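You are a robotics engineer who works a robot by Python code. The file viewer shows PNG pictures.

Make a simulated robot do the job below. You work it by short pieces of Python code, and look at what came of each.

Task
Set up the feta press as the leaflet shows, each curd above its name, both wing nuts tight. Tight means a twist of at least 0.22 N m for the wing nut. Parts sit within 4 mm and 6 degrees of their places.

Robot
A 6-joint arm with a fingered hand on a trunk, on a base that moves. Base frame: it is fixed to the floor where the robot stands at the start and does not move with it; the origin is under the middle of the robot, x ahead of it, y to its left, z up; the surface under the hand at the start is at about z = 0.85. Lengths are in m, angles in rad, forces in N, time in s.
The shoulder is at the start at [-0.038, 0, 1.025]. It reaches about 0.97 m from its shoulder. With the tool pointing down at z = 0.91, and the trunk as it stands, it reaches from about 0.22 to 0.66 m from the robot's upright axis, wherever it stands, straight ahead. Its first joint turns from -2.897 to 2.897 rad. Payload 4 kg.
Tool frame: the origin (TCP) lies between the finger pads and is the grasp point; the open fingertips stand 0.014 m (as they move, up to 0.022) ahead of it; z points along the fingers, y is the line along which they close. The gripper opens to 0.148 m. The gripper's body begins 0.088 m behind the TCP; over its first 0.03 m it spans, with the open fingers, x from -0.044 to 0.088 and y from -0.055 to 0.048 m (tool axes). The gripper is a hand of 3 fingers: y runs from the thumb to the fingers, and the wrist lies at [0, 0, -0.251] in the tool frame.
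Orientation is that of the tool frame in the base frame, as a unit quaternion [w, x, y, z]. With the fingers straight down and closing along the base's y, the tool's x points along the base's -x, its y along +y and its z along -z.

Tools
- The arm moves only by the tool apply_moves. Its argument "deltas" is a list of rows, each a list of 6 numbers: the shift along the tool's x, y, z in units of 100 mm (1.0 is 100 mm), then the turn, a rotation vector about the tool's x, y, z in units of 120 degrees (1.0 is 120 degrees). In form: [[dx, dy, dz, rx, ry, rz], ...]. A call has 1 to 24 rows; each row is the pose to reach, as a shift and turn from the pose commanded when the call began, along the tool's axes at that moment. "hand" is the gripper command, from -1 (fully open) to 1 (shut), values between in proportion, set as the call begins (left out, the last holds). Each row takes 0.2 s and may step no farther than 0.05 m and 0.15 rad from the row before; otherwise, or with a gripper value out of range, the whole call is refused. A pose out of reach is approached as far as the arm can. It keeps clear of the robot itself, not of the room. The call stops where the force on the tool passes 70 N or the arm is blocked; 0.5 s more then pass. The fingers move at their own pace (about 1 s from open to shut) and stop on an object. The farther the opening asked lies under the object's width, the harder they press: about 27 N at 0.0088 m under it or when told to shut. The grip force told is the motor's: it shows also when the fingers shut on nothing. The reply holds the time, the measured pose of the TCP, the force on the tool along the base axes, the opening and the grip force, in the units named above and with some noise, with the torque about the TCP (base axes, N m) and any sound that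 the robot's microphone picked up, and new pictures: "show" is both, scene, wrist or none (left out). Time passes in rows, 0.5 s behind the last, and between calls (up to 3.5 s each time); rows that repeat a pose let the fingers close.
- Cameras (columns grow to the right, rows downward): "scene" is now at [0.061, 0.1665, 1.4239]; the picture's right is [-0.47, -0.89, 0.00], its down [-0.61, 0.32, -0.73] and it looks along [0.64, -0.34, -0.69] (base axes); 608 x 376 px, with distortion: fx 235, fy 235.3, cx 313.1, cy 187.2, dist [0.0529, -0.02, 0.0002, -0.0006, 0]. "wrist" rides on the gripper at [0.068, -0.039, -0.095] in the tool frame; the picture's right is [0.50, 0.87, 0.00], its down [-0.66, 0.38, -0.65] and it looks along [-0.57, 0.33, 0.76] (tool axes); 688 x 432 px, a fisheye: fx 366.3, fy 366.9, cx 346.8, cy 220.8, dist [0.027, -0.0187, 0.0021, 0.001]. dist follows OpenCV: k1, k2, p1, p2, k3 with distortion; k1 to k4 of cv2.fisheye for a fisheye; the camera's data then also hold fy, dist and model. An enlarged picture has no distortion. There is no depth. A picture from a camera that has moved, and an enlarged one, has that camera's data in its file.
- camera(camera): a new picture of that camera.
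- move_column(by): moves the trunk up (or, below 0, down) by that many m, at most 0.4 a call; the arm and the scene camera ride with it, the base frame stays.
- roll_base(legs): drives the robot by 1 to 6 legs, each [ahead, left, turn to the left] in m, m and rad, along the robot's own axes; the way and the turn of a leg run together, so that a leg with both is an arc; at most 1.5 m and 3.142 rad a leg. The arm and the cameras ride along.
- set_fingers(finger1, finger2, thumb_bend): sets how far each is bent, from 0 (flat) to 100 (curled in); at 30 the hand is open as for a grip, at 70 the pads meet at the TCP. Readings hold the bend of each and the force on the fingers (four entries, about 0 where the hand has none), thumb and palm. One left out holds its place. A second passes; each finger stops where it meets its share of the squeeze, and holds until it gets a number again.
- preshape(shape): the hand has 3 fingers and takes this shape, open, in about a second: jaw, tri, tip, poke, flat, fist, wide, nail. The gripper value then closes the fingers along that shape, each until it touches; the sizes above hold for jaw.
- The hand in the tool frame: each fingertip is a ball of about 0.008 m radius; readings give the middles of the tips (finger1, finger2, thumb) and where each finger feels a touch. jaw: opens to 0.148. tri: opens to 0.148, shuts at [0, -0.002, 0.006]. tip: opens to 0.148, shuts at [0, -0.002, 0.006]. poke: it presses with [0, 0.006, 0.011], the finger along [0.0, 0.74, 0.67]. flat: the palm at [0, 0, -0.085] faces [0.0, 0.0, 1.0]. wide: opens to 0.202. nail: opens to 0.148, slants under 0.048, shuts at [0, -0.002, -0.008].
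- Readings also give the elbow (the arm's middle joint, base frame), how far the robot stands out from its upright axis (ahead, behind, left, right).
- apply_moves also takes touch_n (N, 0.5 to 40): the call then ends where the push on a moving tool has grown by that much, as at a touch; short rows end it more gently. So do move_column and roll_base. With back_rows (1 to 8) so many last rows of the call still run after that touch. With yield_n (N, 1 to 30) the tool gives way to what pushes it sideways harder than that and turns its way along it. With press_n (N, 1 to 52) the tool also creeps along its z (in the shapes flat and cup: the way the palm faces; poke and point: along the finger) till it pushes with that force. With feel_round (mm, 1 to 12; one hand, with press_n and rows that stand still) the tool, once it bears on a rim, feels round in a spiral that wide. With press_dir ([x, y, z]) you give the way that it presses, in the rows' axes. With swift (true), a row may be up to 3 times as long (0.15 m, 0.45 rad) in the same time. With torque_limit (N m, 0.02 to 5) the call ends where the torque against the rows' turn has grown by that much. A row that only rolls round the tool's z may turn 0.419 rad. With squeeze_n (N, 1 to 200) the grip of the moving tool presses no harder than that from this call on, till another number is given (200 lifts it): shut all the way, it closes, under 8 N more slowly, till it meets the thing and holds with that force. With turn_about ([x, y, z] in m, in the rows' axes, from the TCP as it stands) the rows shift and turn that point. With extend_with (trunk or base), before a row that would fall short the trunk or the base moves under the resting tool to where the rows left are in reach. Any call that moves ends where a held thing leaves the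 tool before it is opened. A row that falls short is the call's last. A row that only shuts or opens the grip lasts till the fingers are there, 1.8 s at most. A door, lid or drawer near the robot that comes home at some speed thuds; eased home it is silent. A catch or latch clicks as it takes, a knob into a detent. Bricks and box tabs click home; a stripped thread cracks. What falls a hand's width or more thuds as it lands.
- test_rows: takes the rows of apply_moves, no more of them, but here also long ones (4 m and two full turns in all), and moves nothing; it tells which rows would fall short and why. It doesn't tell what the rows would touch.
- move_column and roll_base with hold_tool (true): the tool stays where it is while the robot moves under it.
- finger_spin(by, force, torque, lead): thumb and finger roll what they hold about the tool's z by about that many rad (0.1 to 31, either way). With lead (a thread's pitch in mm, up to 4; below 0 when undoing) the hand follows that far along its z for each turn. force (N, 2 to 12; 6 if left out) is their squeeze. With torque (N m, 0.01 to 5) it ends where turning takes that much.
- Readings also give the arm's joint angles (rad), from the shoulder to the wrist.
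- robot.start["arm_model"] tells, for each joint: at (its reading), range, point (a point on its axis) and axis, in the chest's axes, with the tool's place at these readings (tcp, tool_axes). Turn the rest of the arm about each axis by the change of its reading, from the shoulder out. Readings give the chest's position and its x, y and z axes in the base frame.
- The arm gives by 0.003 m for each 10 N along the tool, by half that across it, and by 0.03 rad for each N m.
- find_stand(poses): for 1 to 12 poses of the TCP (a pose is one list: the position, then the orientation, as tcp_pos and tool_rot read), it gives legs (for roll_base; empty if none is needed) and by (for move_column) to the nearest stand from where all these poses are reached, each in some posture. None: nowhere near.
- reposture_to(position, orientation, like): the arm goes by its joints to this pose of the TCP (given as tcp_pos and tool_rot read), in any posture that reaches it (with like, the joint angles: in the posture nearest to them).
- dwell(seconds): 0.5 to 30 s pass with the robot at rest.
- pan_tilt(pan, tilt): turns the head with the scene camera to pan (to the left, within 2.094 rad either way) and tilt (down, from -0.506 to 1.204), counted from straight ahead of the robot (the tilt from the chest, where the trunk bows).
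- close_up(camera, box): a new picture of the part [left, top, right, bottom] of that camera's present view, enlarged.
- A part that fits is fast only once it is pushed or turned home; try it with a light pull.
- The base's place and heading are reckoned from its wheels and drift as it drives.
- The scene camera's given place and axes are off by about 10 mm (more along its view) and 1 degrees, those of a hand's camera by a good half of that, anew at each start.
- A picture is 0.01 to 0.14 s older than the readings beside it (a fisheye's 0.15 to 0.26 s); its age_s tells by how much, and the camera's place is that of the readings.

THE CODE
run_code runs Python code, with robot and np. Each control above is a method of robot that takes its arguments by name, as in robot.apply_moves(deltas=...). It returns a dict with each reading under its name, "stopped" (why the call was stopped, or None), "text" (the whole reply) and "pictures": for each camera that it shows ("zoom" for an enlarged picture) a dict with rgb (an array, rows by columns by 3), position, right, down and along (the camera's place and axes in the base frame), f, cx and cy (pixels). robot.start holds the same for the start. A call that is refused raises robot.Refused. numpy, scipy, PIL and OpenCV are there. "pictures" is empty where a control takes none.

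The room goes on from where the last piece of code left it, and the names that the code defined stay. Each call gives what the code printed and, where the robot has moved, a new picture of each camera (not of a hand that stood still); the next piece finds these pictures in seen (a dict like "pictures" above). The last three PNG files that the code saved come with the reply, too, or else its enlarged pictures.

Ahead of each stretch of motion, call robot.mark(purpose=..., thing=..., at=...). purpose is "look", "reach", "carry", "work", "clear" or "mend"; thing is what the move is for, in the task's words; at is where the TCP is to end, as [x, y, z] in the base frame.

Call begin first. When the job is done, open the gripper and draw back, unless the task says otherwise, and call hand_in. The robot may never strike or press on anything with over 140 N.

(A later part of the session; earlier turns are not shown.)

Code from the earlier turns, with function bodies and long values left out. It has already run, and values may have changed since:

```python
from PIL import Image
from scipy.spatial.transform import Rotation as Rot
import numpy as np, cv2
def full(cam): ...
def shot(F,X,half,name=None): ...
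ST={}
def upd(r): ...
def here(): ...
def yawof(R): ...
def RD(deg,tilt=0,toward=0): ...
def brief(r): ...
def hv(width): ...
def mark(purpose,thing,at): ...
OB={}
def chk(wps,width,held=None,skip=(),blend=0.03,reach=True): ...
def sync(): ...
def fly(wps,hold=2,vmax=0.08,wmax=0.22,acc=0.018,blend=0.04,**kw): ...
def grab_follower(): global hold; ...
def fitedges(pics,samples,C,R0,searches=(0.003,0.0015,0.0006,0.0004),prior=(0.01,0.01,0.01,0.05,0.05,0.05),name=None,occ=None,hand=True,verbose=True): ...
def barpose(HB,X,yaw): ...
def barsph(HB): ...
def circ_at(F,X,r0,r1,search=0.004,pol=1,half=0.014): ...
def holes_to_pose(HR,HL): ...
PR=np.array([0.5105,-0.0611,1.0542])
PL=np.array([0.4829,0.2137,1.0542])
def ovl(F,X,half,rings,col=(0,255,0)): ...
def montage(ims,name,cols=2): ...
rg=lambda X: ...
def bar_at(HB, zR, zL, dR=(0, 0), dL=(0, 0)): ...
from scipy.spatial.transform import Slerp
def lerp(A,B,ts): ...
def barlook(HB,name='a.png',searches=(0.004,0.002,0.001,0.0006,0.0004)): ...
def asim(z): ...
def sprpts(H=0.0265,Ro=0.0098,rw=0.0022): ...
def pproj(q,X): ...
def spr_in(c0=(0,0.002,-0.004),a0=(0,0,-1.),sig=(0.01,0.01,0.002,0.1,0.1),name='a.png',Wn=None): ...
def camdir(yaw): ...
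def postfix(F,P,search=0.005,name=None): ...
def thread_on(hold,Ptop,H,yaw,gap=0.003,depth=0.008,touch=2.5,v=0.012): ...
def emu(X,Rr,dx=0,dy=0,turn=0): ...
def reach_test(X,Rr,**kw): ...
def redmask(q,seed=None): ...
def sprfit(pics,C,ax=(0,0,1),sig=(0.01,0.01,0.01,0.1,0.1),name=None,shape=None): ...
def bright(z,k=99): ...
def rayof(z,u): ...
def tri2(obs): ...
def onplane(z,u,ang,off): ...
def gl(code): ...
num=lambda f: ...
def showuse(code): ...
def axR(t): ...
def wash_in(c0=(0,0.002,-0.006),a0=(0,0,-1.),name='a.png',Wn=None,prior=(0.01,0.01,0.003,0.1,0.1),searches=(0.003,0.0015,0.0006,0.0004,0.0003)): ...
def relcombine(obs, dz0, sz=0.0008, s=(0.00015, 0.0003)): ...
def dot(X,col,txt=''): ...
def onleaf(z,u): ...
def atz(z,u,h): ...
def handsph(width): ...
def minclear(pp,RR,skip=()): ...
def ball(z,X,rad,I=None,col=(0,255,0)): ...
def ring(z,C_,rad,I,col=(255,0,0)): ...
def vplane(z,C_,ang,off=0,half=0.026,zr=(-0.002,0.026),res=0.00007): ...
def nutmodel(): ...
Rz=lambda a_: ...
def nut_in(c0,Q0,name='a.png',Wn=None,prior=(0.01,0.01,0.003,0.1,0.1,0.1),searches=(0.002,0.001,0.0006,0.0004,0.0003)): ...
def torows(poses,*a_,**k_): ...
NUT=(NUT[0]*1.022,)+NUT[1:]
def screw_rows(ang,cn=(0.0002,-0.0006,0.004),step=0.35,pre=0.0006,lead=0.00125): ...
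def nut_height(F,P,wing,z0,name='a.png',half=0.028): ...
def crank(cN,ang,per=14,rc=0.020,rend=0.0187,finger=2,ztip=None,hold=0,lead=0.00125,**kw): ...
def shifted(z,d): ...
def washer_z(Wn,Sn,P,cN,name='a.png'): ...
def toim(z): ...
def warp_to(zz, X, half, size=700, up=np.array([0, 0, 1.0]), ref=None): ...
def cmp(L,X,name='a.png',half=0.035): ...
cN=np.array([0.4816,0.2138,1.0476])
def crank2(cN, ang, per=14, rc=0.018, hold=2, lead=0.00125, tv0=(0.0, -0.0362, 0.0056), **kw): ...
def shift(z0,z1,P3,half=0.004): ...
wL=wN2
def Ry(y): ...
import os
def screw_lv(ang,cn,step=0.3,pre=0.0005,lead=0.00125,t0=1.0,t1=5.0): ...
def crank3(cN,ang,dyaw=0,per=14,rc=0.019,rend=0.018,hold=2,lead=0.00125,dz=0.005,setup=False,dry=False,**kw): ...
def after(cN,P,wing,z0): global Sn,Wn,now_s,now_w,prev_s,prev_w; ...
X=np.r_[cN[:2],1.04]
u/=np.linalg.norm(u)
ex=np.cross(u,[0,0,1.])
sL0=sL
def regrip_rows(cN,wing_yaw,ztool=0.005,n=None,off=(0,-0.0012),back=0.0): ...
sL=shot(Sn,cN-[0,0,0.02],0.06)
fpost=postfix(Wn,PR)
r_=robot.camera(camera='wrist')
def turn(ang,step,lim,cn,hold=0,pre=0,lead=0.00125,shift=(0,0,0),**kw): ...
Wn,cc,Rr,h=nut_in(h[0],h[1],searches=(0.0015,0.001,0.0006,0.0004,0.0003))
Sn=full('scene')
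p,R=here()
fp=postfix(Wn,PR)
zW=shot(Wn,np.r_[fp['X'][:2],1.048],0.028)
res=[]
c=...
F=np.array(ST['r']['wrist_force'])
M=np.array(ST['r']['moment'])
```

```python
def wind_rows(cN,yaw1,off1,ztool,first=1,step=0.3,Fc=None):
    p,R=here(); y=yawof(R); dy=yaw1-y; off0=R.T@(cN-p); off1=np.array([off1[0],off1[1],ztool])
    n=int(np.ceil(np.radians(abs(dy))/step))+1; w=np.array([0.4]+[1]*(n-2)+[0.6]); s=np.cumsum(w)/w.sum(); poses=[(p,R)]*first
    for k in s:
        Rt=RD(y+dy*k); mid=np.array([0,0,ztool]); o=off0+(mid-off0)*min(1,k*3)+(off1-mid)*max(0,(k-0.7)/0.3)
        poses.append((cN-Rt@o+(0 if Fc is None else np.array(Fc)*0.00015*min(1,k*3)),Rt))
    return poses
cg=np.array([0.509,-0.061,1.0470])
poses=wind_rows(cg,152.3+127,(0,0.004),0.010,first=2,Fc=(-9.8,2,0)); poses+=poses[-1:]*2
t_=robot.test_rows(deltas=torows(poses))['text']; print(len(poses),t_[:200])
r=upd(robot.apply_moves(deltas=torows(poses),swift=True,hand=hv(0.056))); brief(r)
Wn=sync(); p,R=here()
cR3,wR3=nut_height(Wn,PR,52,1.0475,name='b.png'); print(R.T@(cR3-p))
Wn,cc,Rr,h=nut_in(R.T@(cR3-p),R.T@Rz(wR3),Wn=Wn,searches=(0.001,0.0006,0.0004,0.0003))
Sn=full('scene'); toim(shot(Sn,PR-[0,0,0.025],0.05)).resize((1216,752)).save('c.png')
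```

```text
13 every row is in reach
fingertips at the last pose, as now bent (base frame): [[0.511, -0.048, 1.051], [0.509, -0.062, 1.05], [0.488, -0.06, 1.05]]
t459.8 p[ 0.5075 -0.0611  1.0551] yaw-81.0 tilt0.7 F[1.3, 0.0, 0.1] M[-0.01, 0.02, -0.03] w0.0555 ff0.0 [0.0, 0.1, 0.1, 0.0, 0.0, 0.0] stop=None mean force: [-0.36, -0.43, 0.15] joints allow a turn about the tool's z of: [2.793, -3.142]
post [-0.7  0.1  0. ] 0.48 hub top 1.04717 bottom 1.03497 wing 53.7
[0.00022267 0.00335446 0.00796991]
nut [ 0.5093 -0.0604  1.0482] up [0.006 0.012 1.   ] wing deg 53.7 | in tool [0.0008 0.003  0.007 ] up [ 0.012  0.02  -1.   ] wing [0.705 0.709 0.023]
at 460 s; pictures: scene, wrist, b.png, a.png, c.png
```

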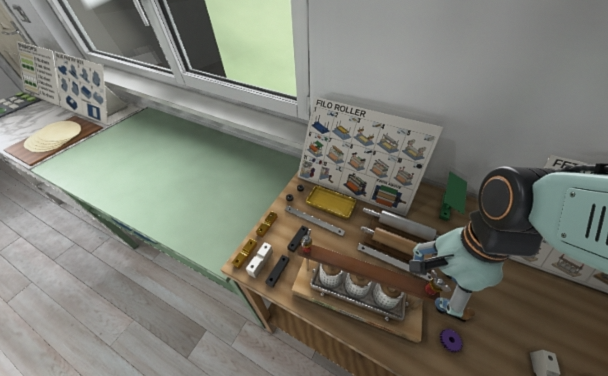

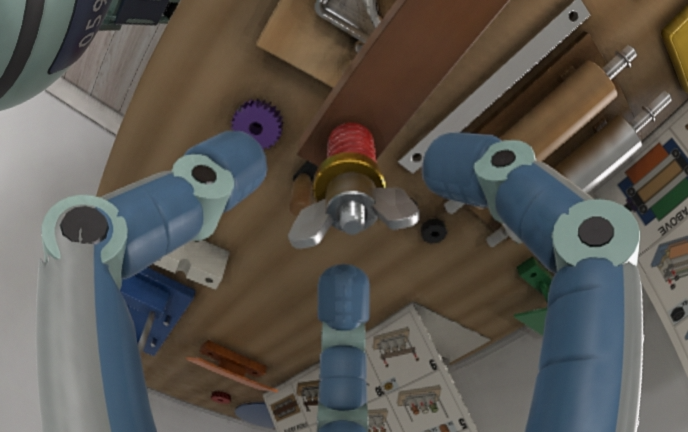

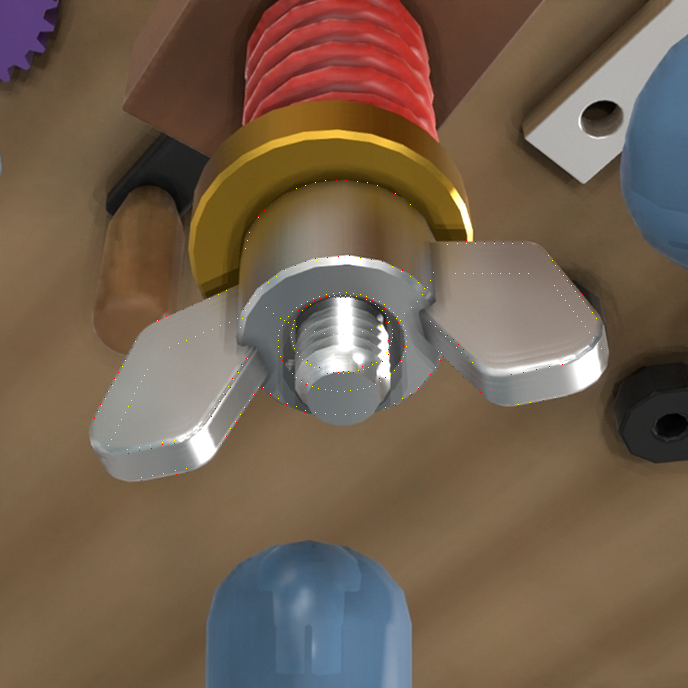

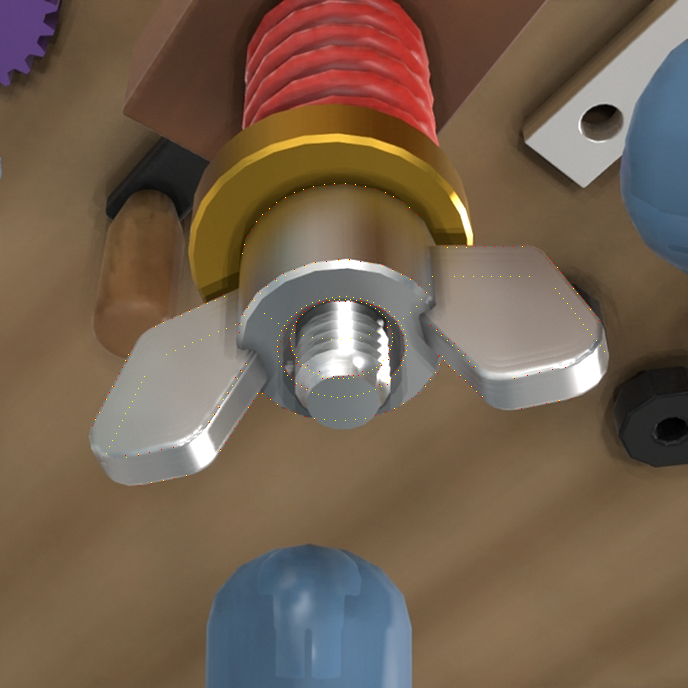

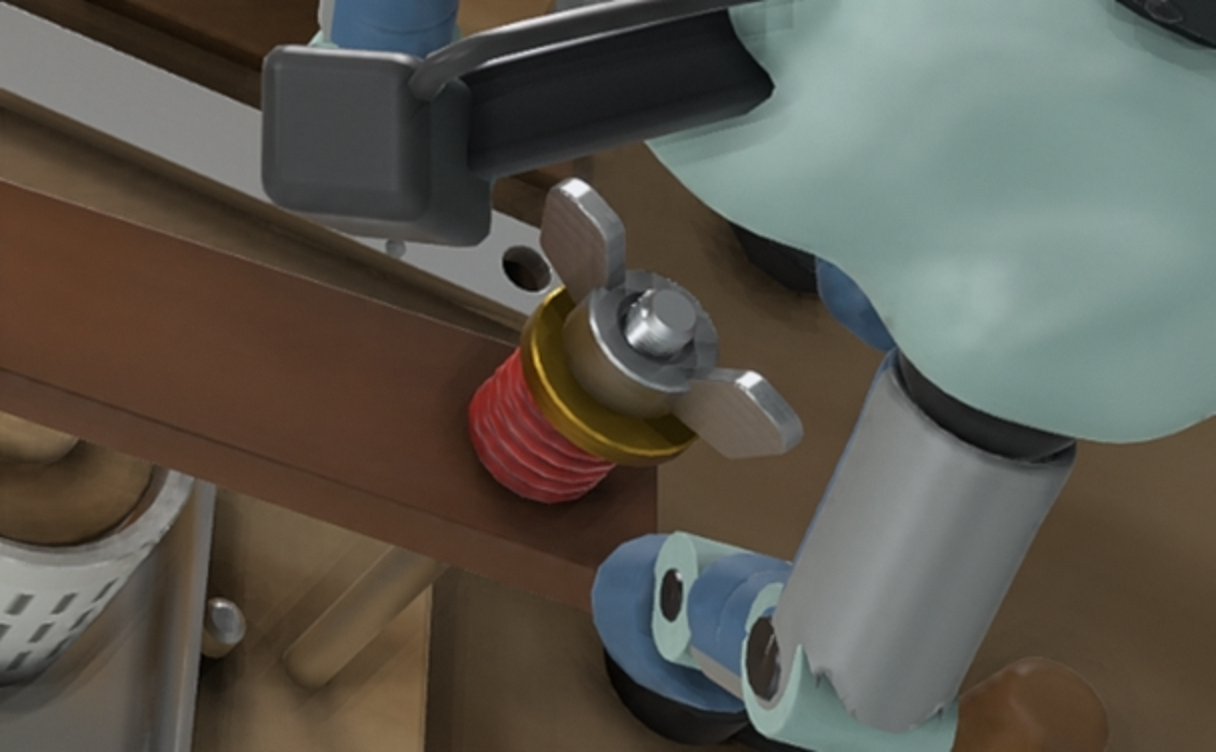

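```python
p,R=here(); cg=(cR3+cc)/2; Rt=RD(yawof(R)); pt=cg-Rt@np.array([0.0005,0.011,0.0095])
poses=[(p+(pt-p)*0.75,Rt),(pt,Rt),(pt,Rt),(pt,Rt)]
r=upd(robot.apply_moves(deltas=torows(poses),hand=hv(0.028))); brief(r); print(r['fingertips'],r['moment'])
Wn=sync(); p,R=here()
Wn,cc,Rr,h=nut_in(R.T@(cg-p),R.T@Rz(wR3),Wn=Wn,searches=(0.0015,0.001,0.0006,0.0004,0.0003))
cR3,wR3=nut_height(Wn,PR,wR3,1.0472,name='b.png'); print(R.T@(cR3-p))
```

```text
t461.1 p[ 0.4993 -0.0638  1.0564] yaw-81.2 tilt0.2 F[0.2, 0.7, 0.3] M[0.0, -0.01, 0.02] w0.0267 ff0.0 [0.0, 0.0, 0.1, 0.0, 0.0, 0.1] stop=None mean force: [1.02, -0.37, 0.2] joints allow a turn about the tool's z of: [2.793, -3.142]
[[0.0174, 0.0097, 0.0057], [-0.018, 0.01, 0.0056], [-0.0005, -0.0201, 0.0054]] [0.0, -0.01, 0.02]
nut [ 0.5106 -0.0635  1.0458] up [0.033 0.012 0.999] wing deg 55.7 | in tool [-0.0027  0.012   0.0107] up [ 0.005  0.035 -0.999] wing [0.729 0.684 0.028]
post [-2.6  0.1  0. ] 0.84 hub top 1.04736 bottom 1.03516 wing 51.8
[0.0001806  0.00976887 0.00914304]
at 461 s; pictures: scene, wrist, a.png, b.png
```

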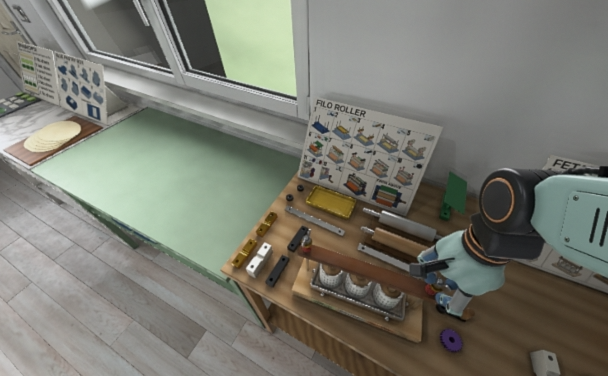

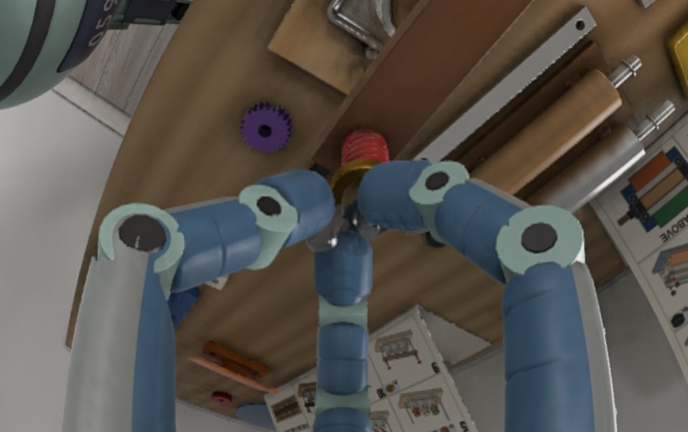

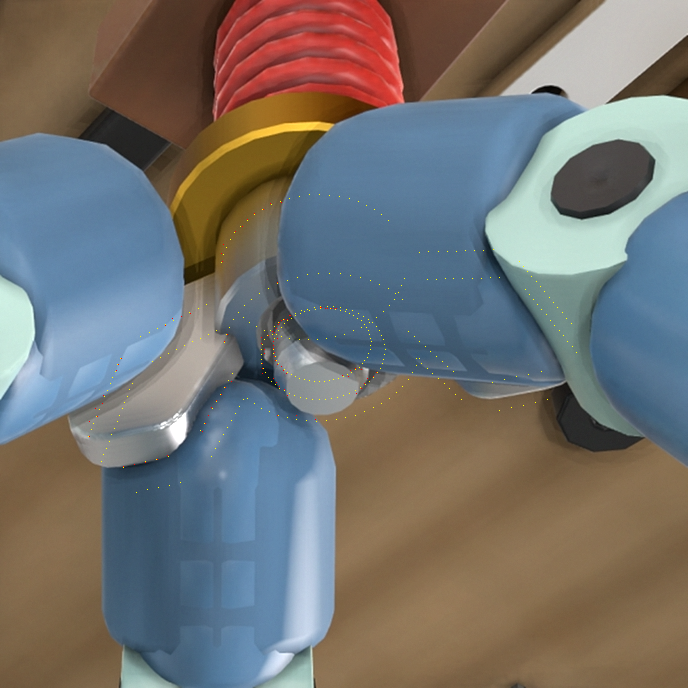

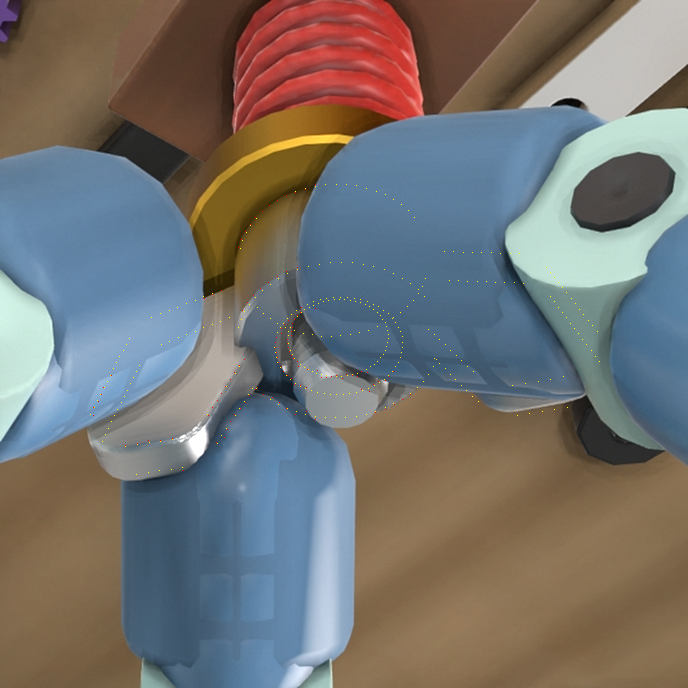

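```python
cn=np.array((0.0,0.0099,0.009))
r=turn(2.4,0.1,0.30,cn)
Wn=sync(); p,R=here(); fp=postfix(Wn,PR); print('post in tool',(R.T@(fp['X']-p)).round(4))
F=np.array(r['wrist_force']); M=np.array(r['moment']); print('about the post',(M+np.cross(-R@cn,F)).round(3))
toim(shot(Wn,PR-[0,0,0.005],0.03)).save('a.png'); Sn=full('scene'); toim(shot(Sn,PR-[0,0,0.02],0.05)).resize((1216,752)).save('c.png')
```

```text
t465.0 p[ 0.5034 -0.0532  1.0565] yaw-137.6 tilt0.5 F[-0.4, 1.7, -0.8] M[0.01, -0.02, 0.24] w0.0289 ff0.0 [7.5, 5.4, 0.0, 0.0, 0.1, 0.0] stop=stopped in row 11: the torque grew by the amount asked; the commanded pose is now the measured one touch: [[0.0186, 0.0184, 0.0038], [-0.0167, 0.0054, 0.0063], -] joints allow a turn about the tool's z of: [1.745, -4.189] stopped in row 11: the torque grew by the amount asked; the commanded pose is now the measured one
turned 56.5 moment [0.01, -0.02, 0.24] [7.5, 5.4, 0.0, 0.0, 0.1, 0.0] [[0.0193, 0.0129, 0.0057], [-0.0193, 0.0101, 0.0059], [-0.0005, -0.0222, 0.0061]]
['stopped in row 11: the torque grew by the amount asked; the commanded pose is now the measured one']
post seen [-1.3   0.96  0.  ] 0.00291 0.76
post in tool [0.0006 0.0109 0.0015]
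about the post [-0.011 -0.029  0.232]
at 465 s; pictures: scene, wrist, a.png, c.png
```

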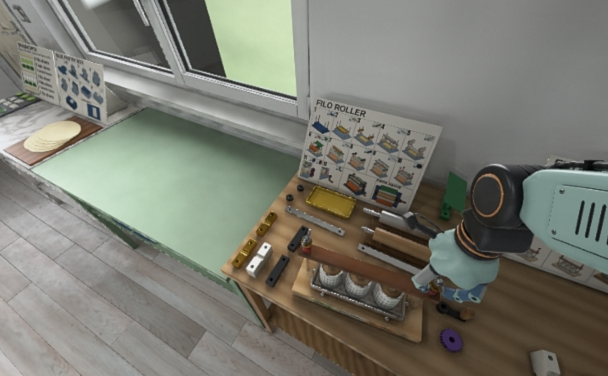

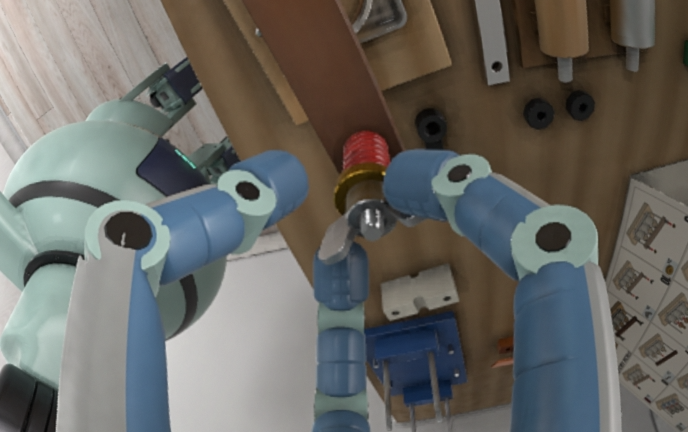

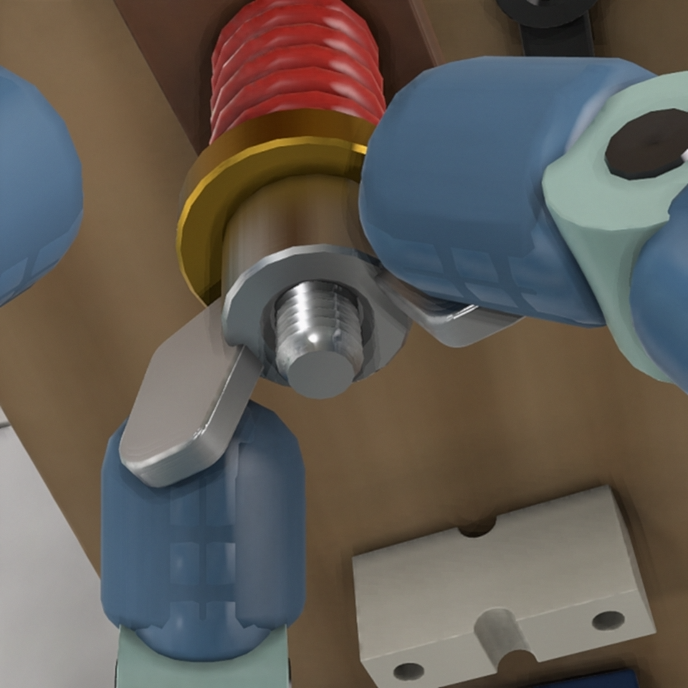

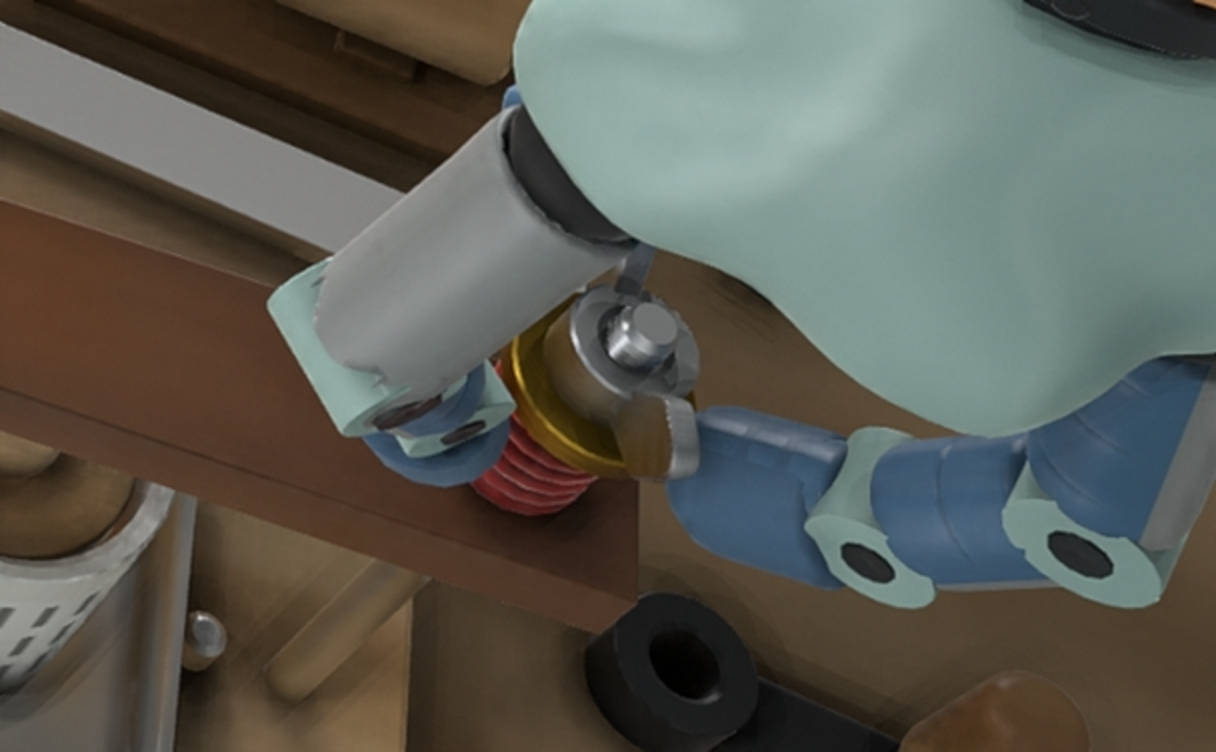

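```python
cRa,wRa=nut_height(Wn,PR,18,1.047,name='b.png')
cn=np.array((0.0003,0.0105,0.009))
r=turn(0.55,0.08,0.12,cn,hold=2)
Wn=sync(); p,R=here()
F=np.array(r['wrist_force']); M=np.array(r['moment']); print('about the post',(M+np.cross(-R@cn,F)).round(3)); print(r['text'][:330])
cRb,wRb=nut_height(Wn,PR,wRa-(-137.6-yawof(R))%360+2,1.047,name='a.png')
Sn=full('scene'); toim(shot(Sn,(PL+PR)/2-[0,0,0.07],0.18)).resize((1216,752)).save('c.png')
```

```text
post [-1.3  1.   0. ] 0.76 hub top 1.04744 bottom 1.03524 wing 16.4
t468.2 p[ 0.5088 -0.0512  1.0569] yaw-168.7 tilt0.2 F[-1.2, 2.7, -1.6] M[-0.01, 0.01, 0.29] w0.0287 ff0.2 [9.8, 6.6, 0.0, 0.0, 0.0, 0.1] stop=None mean force: [0.25, 3.49, -1.14] touch: [[0.0204, 0.0172, 0.0024], [-0.0174, 0.0057, 0.0061], -] joints allow a turn about the tool's z of: [1.222, -4.712]
turned 31.1 moment [-0.01, 0.01, 0.29] [9.8, 6.6, 0.0, 0.0, 0.0, 0.1] [[0.019, 0.0108, 0.0061], [-0.0186, 0.0115, 0.0054], [-0.0005, -0.0222, 0.0061]]
[]
about the post [-0.051 -0.005  0.296]
t: 468.2
tcp_pos: [0.5053, -0.0464, 1.0569]
tool_rot: [-0.001, 0.995, 0.102, -0.001]
wrist_force: [-1.2, 2.7, -1.6]
mean force: [0.25, 3.49, -1.14]
moment: [-0.01, 0.01, 0.29]
width: 0.0287
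finger_force: 0.2
shape: tip
bend: [63.0, 62.0, 62.0]
finger forces: [9.8, 6.6, 0.0, 0.0, 0.0, 0.1]
fingertips: [[0.019, 0.0108, 0.0061], [-
post [-1.4  1.2  0. ] 0.56 hub top 1.0473 bottom 1.0351 wing -12.1
at 468 s; pictures: scene, wrist, b.png, a.png, c.png
```

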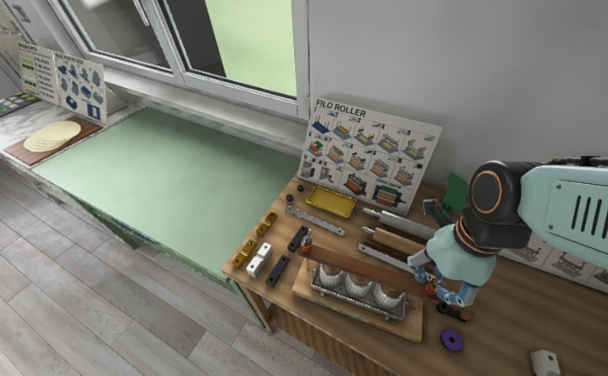

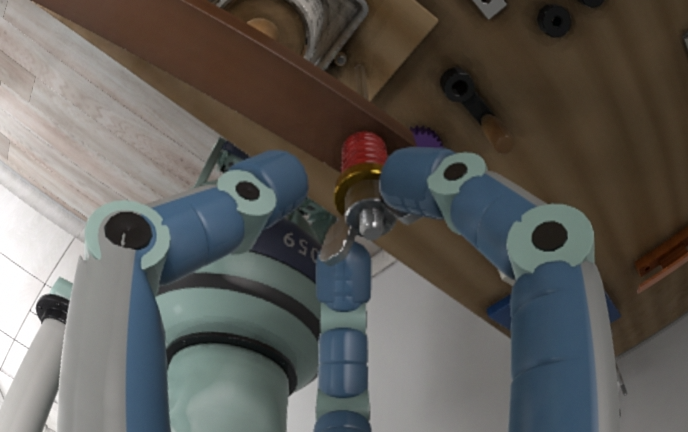

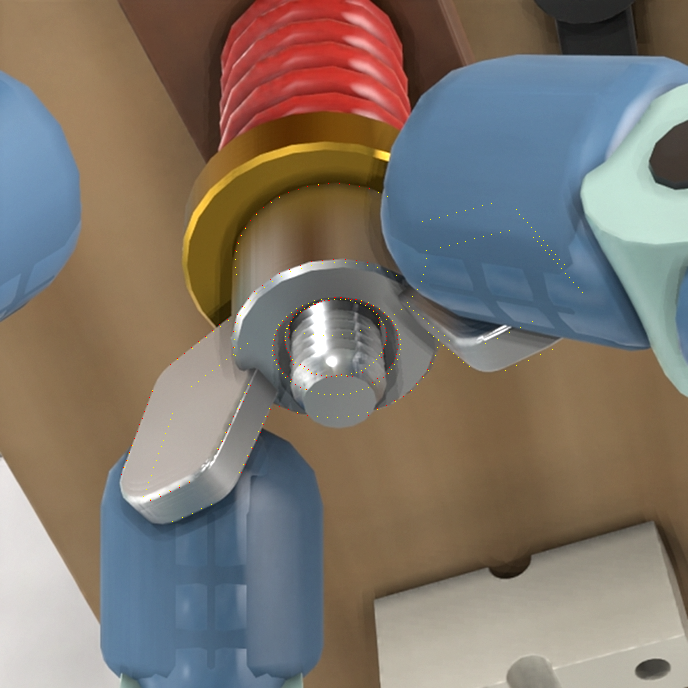

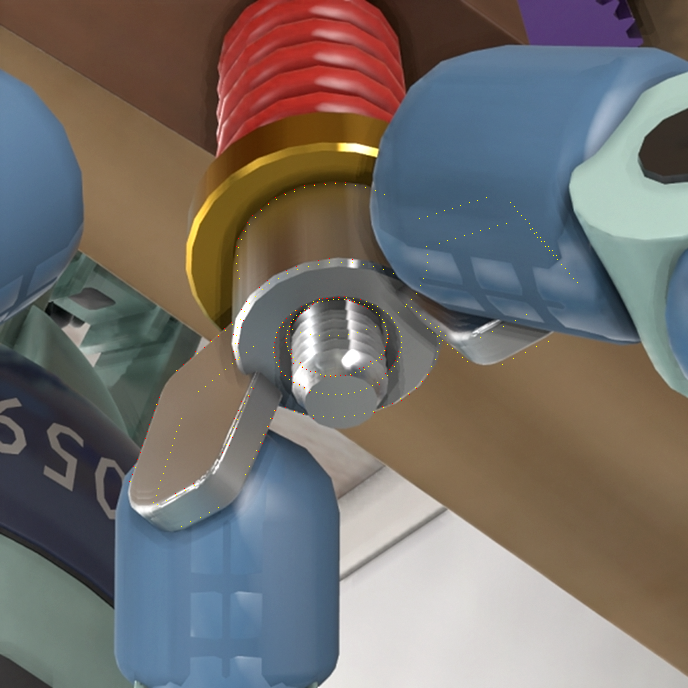

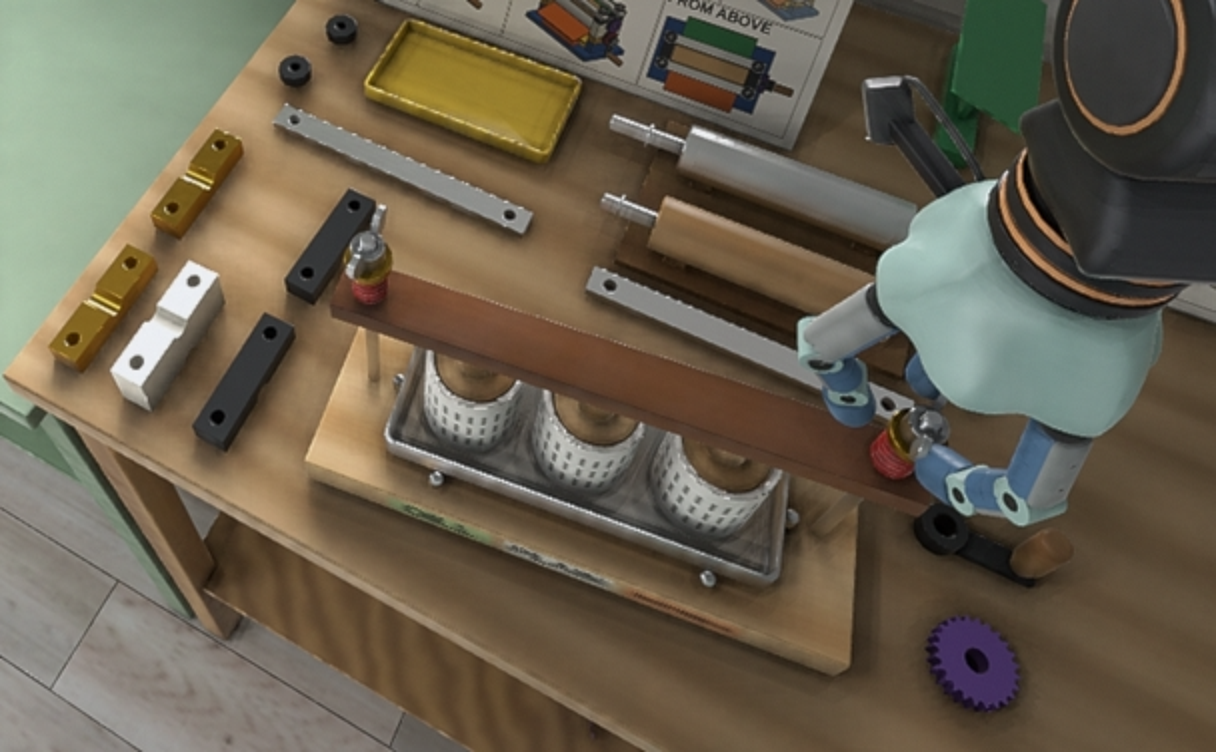

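```python
OB['nR']=('cyl',PR[0],PR[1],0.022,1.035,1.057)
p,R=here(); y0=yawof(R); A=p+R@cn; yL=wL+50; print(y0,yL)
def at_post(A,y,dz,c=(0,0.010,0.009)): Rt=RD(y); return (np.array(A)+[0,0,dz]-Rt@np.array(c),Rt)
AL=np.array([PL[0]-0.0005,PL[1],1.0469])
wps=[at_post(A,y0+14,0.008),at_post(A,y0+26,0.035),at_post(A*0.5+AL*0.5,(y0+yL)/2,0.06),at_post(AL+[0,-0.01,0],yL-12,0.042),at_post(AL,yL,0.022)]
chk(wps,0.028,None,('nR','postR','spR'))
pe=[at_post(AL,yL-t,0) for t in (0,60,120,180,240)]
print(robot.test_rows(deltas=torows([wps[1],wps[2],wps[4]]+pe))['text'][:300])
```

```text
-168.85434584736092 53.58596492405456
clear mm (of 130): {'nL': (8.1, 129), 'postL': (16.1, 129)}
every row is in reach
every row is in reach
fingertips at the last pose, as now bent (base frame): [[0.5, 0.213, 1.05], [0.462, 0.218, 1.05], [0.484, 0.248, 1.05]]
at 468 s; pictures: scene, wrist
```

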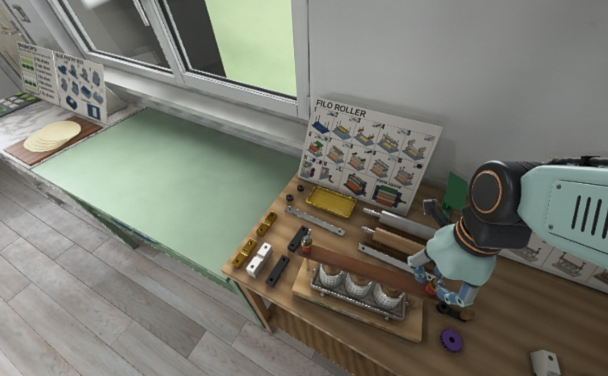

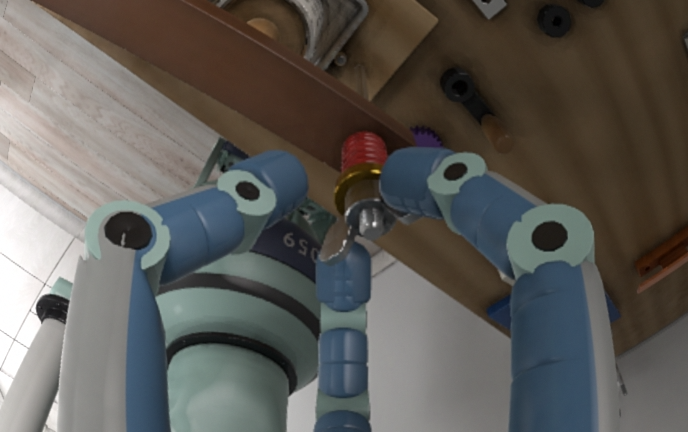

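```python
mark('reach','wing nut',pe[0][0])
r=fly(wps,hold=2)
Wn=sync(); p,R=here(); Sn=full('scene')
cL3,wL3=nut_height(Wn,PL,wL,1.0469,name='b.png'); print(R.T@(cL3-p))
Wn,cc,Rr,h=nut_in(R.T@(cL3-p),R.T@Rz(wL3),Wn=Wn,searches=(0.001,0.0006,0.0004,0.0003))
toim(shot(Sn,PR-[0,0,0.02],0.05)).resize((1216,752)).save('c.png')
```

```text
rows 23 k 1.1 t473.0 p[0.4923 0.2072 1.0771] yaw52.8 tilt0.2 F[0.0, 0.6, -0.5] M[0.01, 0.01, 0.01] w0.028 ff0.1 [0.0, 0.1, 0.0, 0.1, 0.0, 0.1] stop=None mean force: [-0.45, -0.2, -0.04] joints allow a turn about the tool's z of: [4.538, -1.396]
post [-1.1  1.   0. ] 0.45 hub top 1.04696 bottom 1.03476 wing 1.1
[0.00018446 0.01321996 0.03079593]
nut [0.4816 0.2139 1.0481] up [-0.024 -0.02   1.   ] wing deg 0.5 | in tool [0.001  0.0128 0.0296] up [ 0.035  0.01  -0.999] wing [-0.61  -0.791 -0.029]
at 473 s; pictures: scene, wrist, b.png, a.png, c.png
```

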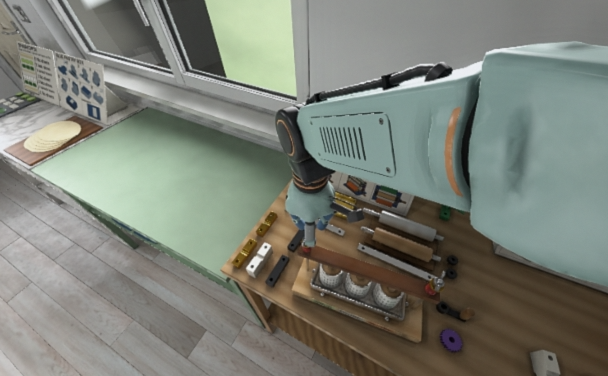

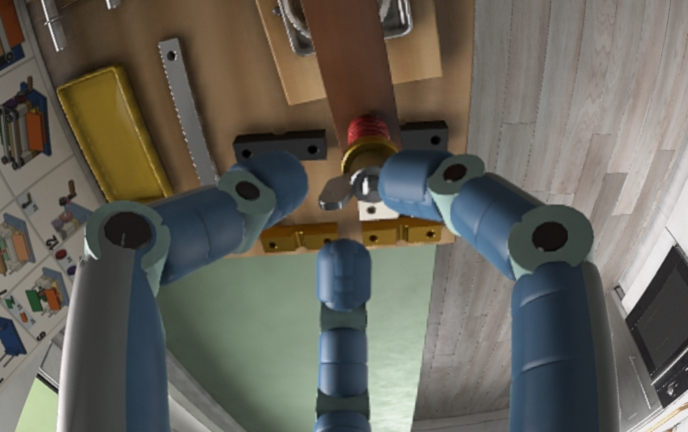

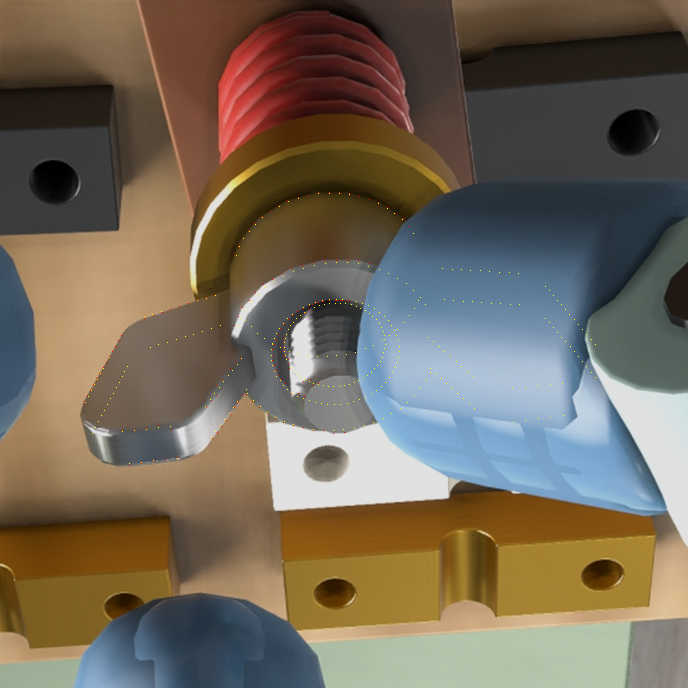

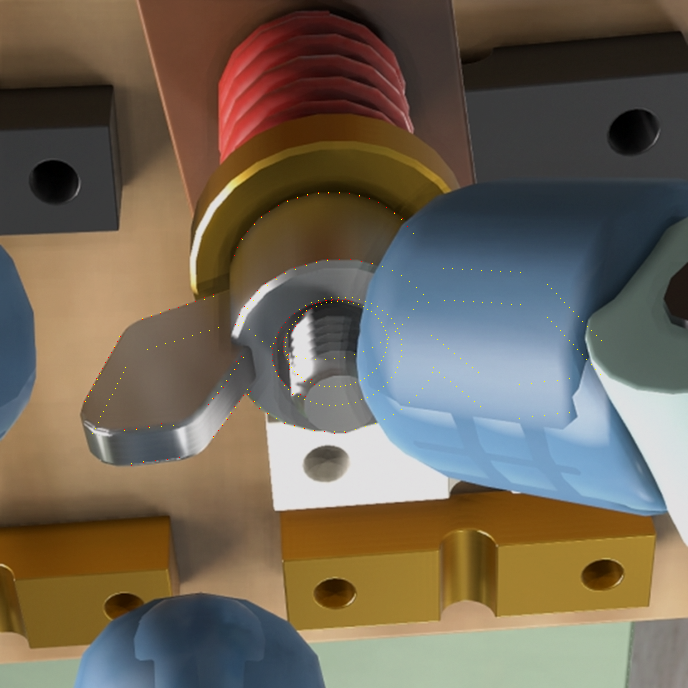

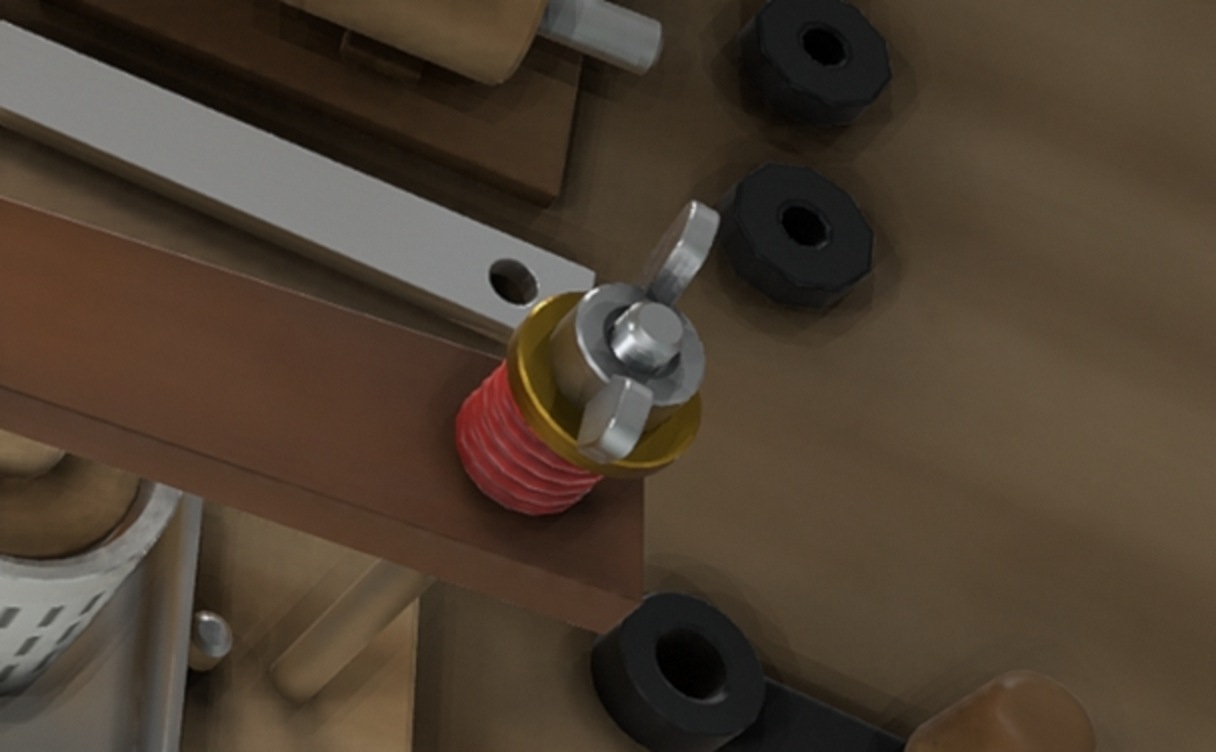

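```python
cg=(cL3+cc)/2; p,R=here(); cn=np.array((0.0002,0.0105,0.009)); pt,Rt=at_post(cg,yawof(R)-4,0,cn); sl=Slerp([0,1],Rot.from_matrix([R,Rt]))
poses=[(p+(pt-p)*[min(1,2.2*k),min(1,2.2*k),k],sl(k).as_matrix()) for k in (0.15,0.38,0.62,0.85,1.0)]; poses+=poses[-1:]*2
r=upd(robot.apply_moves(deltas=torows(poses),touch_n=4)); brief(r); print(r['fingertips'],r['moment'])
Wn=sync(); p,R=here()
cL4,wL4=nut_height(Wn,PL,wL3,1.0469,name='a.png'); print(R.T@(cL4-p))
```

```text
t474.6 p[0.4929 0.2067 1.056 ] yaw49.2 tilt0.1 F[0.1, -0.5, -0.1] M[0.01, 0.04, -0.02] w0.028 ff0.0 [0.0, 0.0, 0.0, 0.0, 0.0, 0.0] stop=None mean force: [0.22, 0.13, 0.18] joints allow a turn about the tool's z of: [4.363, -1.571]
[[0.019, 0.0108, 0.0061], [-0.0186, 0.0115, 0.0054], [-0.0005, -0.0222, 0.0061]] [0.01, 0.04, -0.02]
post [-1.7  0.3  0. ] 0.63 hub top 1.04686 bottom 1.03466 wing 1.2
[-0.00014752  0.01141369  0.00949741]
at 475 s; pictures: scene, wrist, a.png
```

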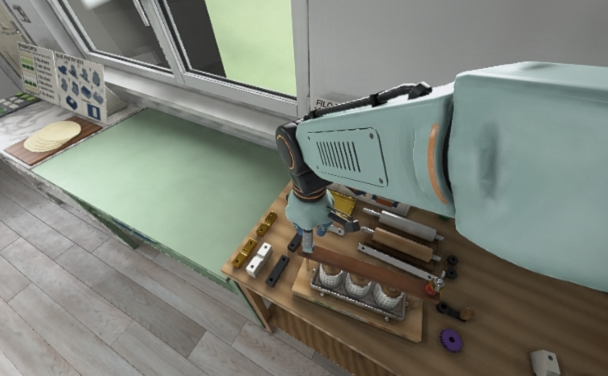

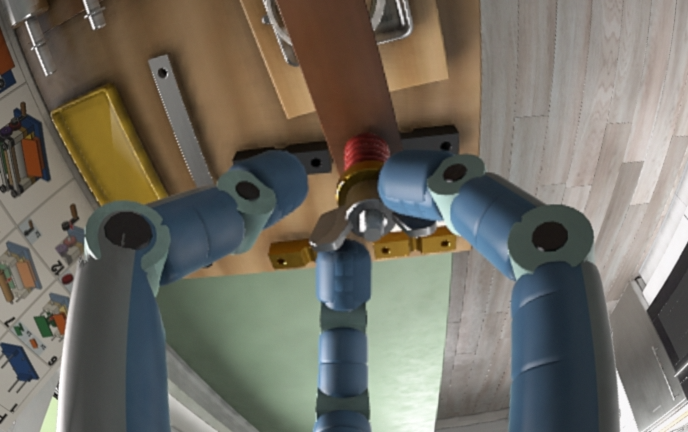

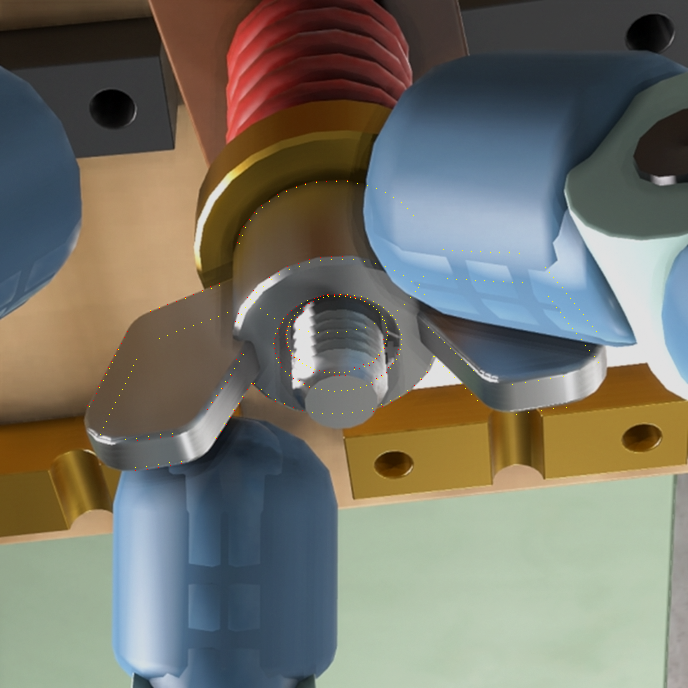

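```python
def turn2(steps,lim,cn,hold=0,lead=0.00125,**kw):
    p,R=here(); A=p+R@np.array(cn); th=np.cumsum(steps)
    poses=[(A+Rot.from_euler('z',-t).apply(p-A)-[0,0,lead*t/(2*np.pi)],Rot.from_euler('z',-t).as_matrix()@R) for t in th]; poses+=poses[-1:]*hold
    t_=robot.test_rows(deltas=torows(poses))['text']
    if 'every row' not in t_: print(t_); return
    y=yawof(R); r=upd(robot.apply_moves(deltas=torows(poses),torque_limit=lim,**kw)); brief(r); print('turned',round((y-yawof(here()[1]))%360,1),'moment',r['moment'],r['finger forces'],r['fingertips']); print([l for l in r['text'].split('\n') if 'sound' in l or 'heard' in l]); return r
cn=np.array((0.0,0.0112,0.009)); mark('work','wing nut',here()[0])
r=turn2([0.1,0.1]+[0.05]*7+[0.08]+[0.1]*14,0.33,cn)
Wn=sync(); p,R=here()
F=np.array(r['wrist_force']); M=np.array(r['moment']); print('about the post',(M+np.cross(-R@cn,F)).round(3))
cL5,wL5=nut_height(Wn,PL,yawof(R)-25,1.0467,name='a.png'); print(R.T@(cL5-p))
Sn=full('scene'); toim(shot(Sn,(PL+PR)/2-[0,0,0.07],0.18)).resize((1216,752)).save('c.png')
```

```text
t477.8 p[0.4845 0.2027 1.0569] yaw9.8 tilt0.5 F[-0.7, -0.9, 0.1] M[0.03, -0.02, 0.39] w0.0284 ff0.1 [8.8, 8.8, 0.0, 0.1, 0.0, 0.0] stop=stopped in row 12: the torque grew by the amount asked; the commanded pose is now the measured one touch: [[0.0216, 0.0129, 0.0024], [-0.0191, 0.0102, 0.0069], -] joints allow a turn about the tool's z of: [3.665, -2.269] stopped in row 12: the torque grew by the amount asked; the commanded pose is now the measured one
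turned 39.4 moment [0.03, -0.02, 0.39] [8.8, 8.8, 0.0, 0.1, 0.0, 0.0] [[0.0208, 0.0058, 0.0056], [-0.0206, 0.0156, 0.0073], [-0.0005, -0.0222, 0.0061]]
[]
about the post [ 0.037 -0.027  0.381]
post [-1.9  0.4  0. ] 0.68 hub top 1.0468 bottom 1.0346 wing -17.4
[-0.0005728   0.01132759  0.01002303]
at 478 s; pictures: scene, wrist, a.png, c.png
```

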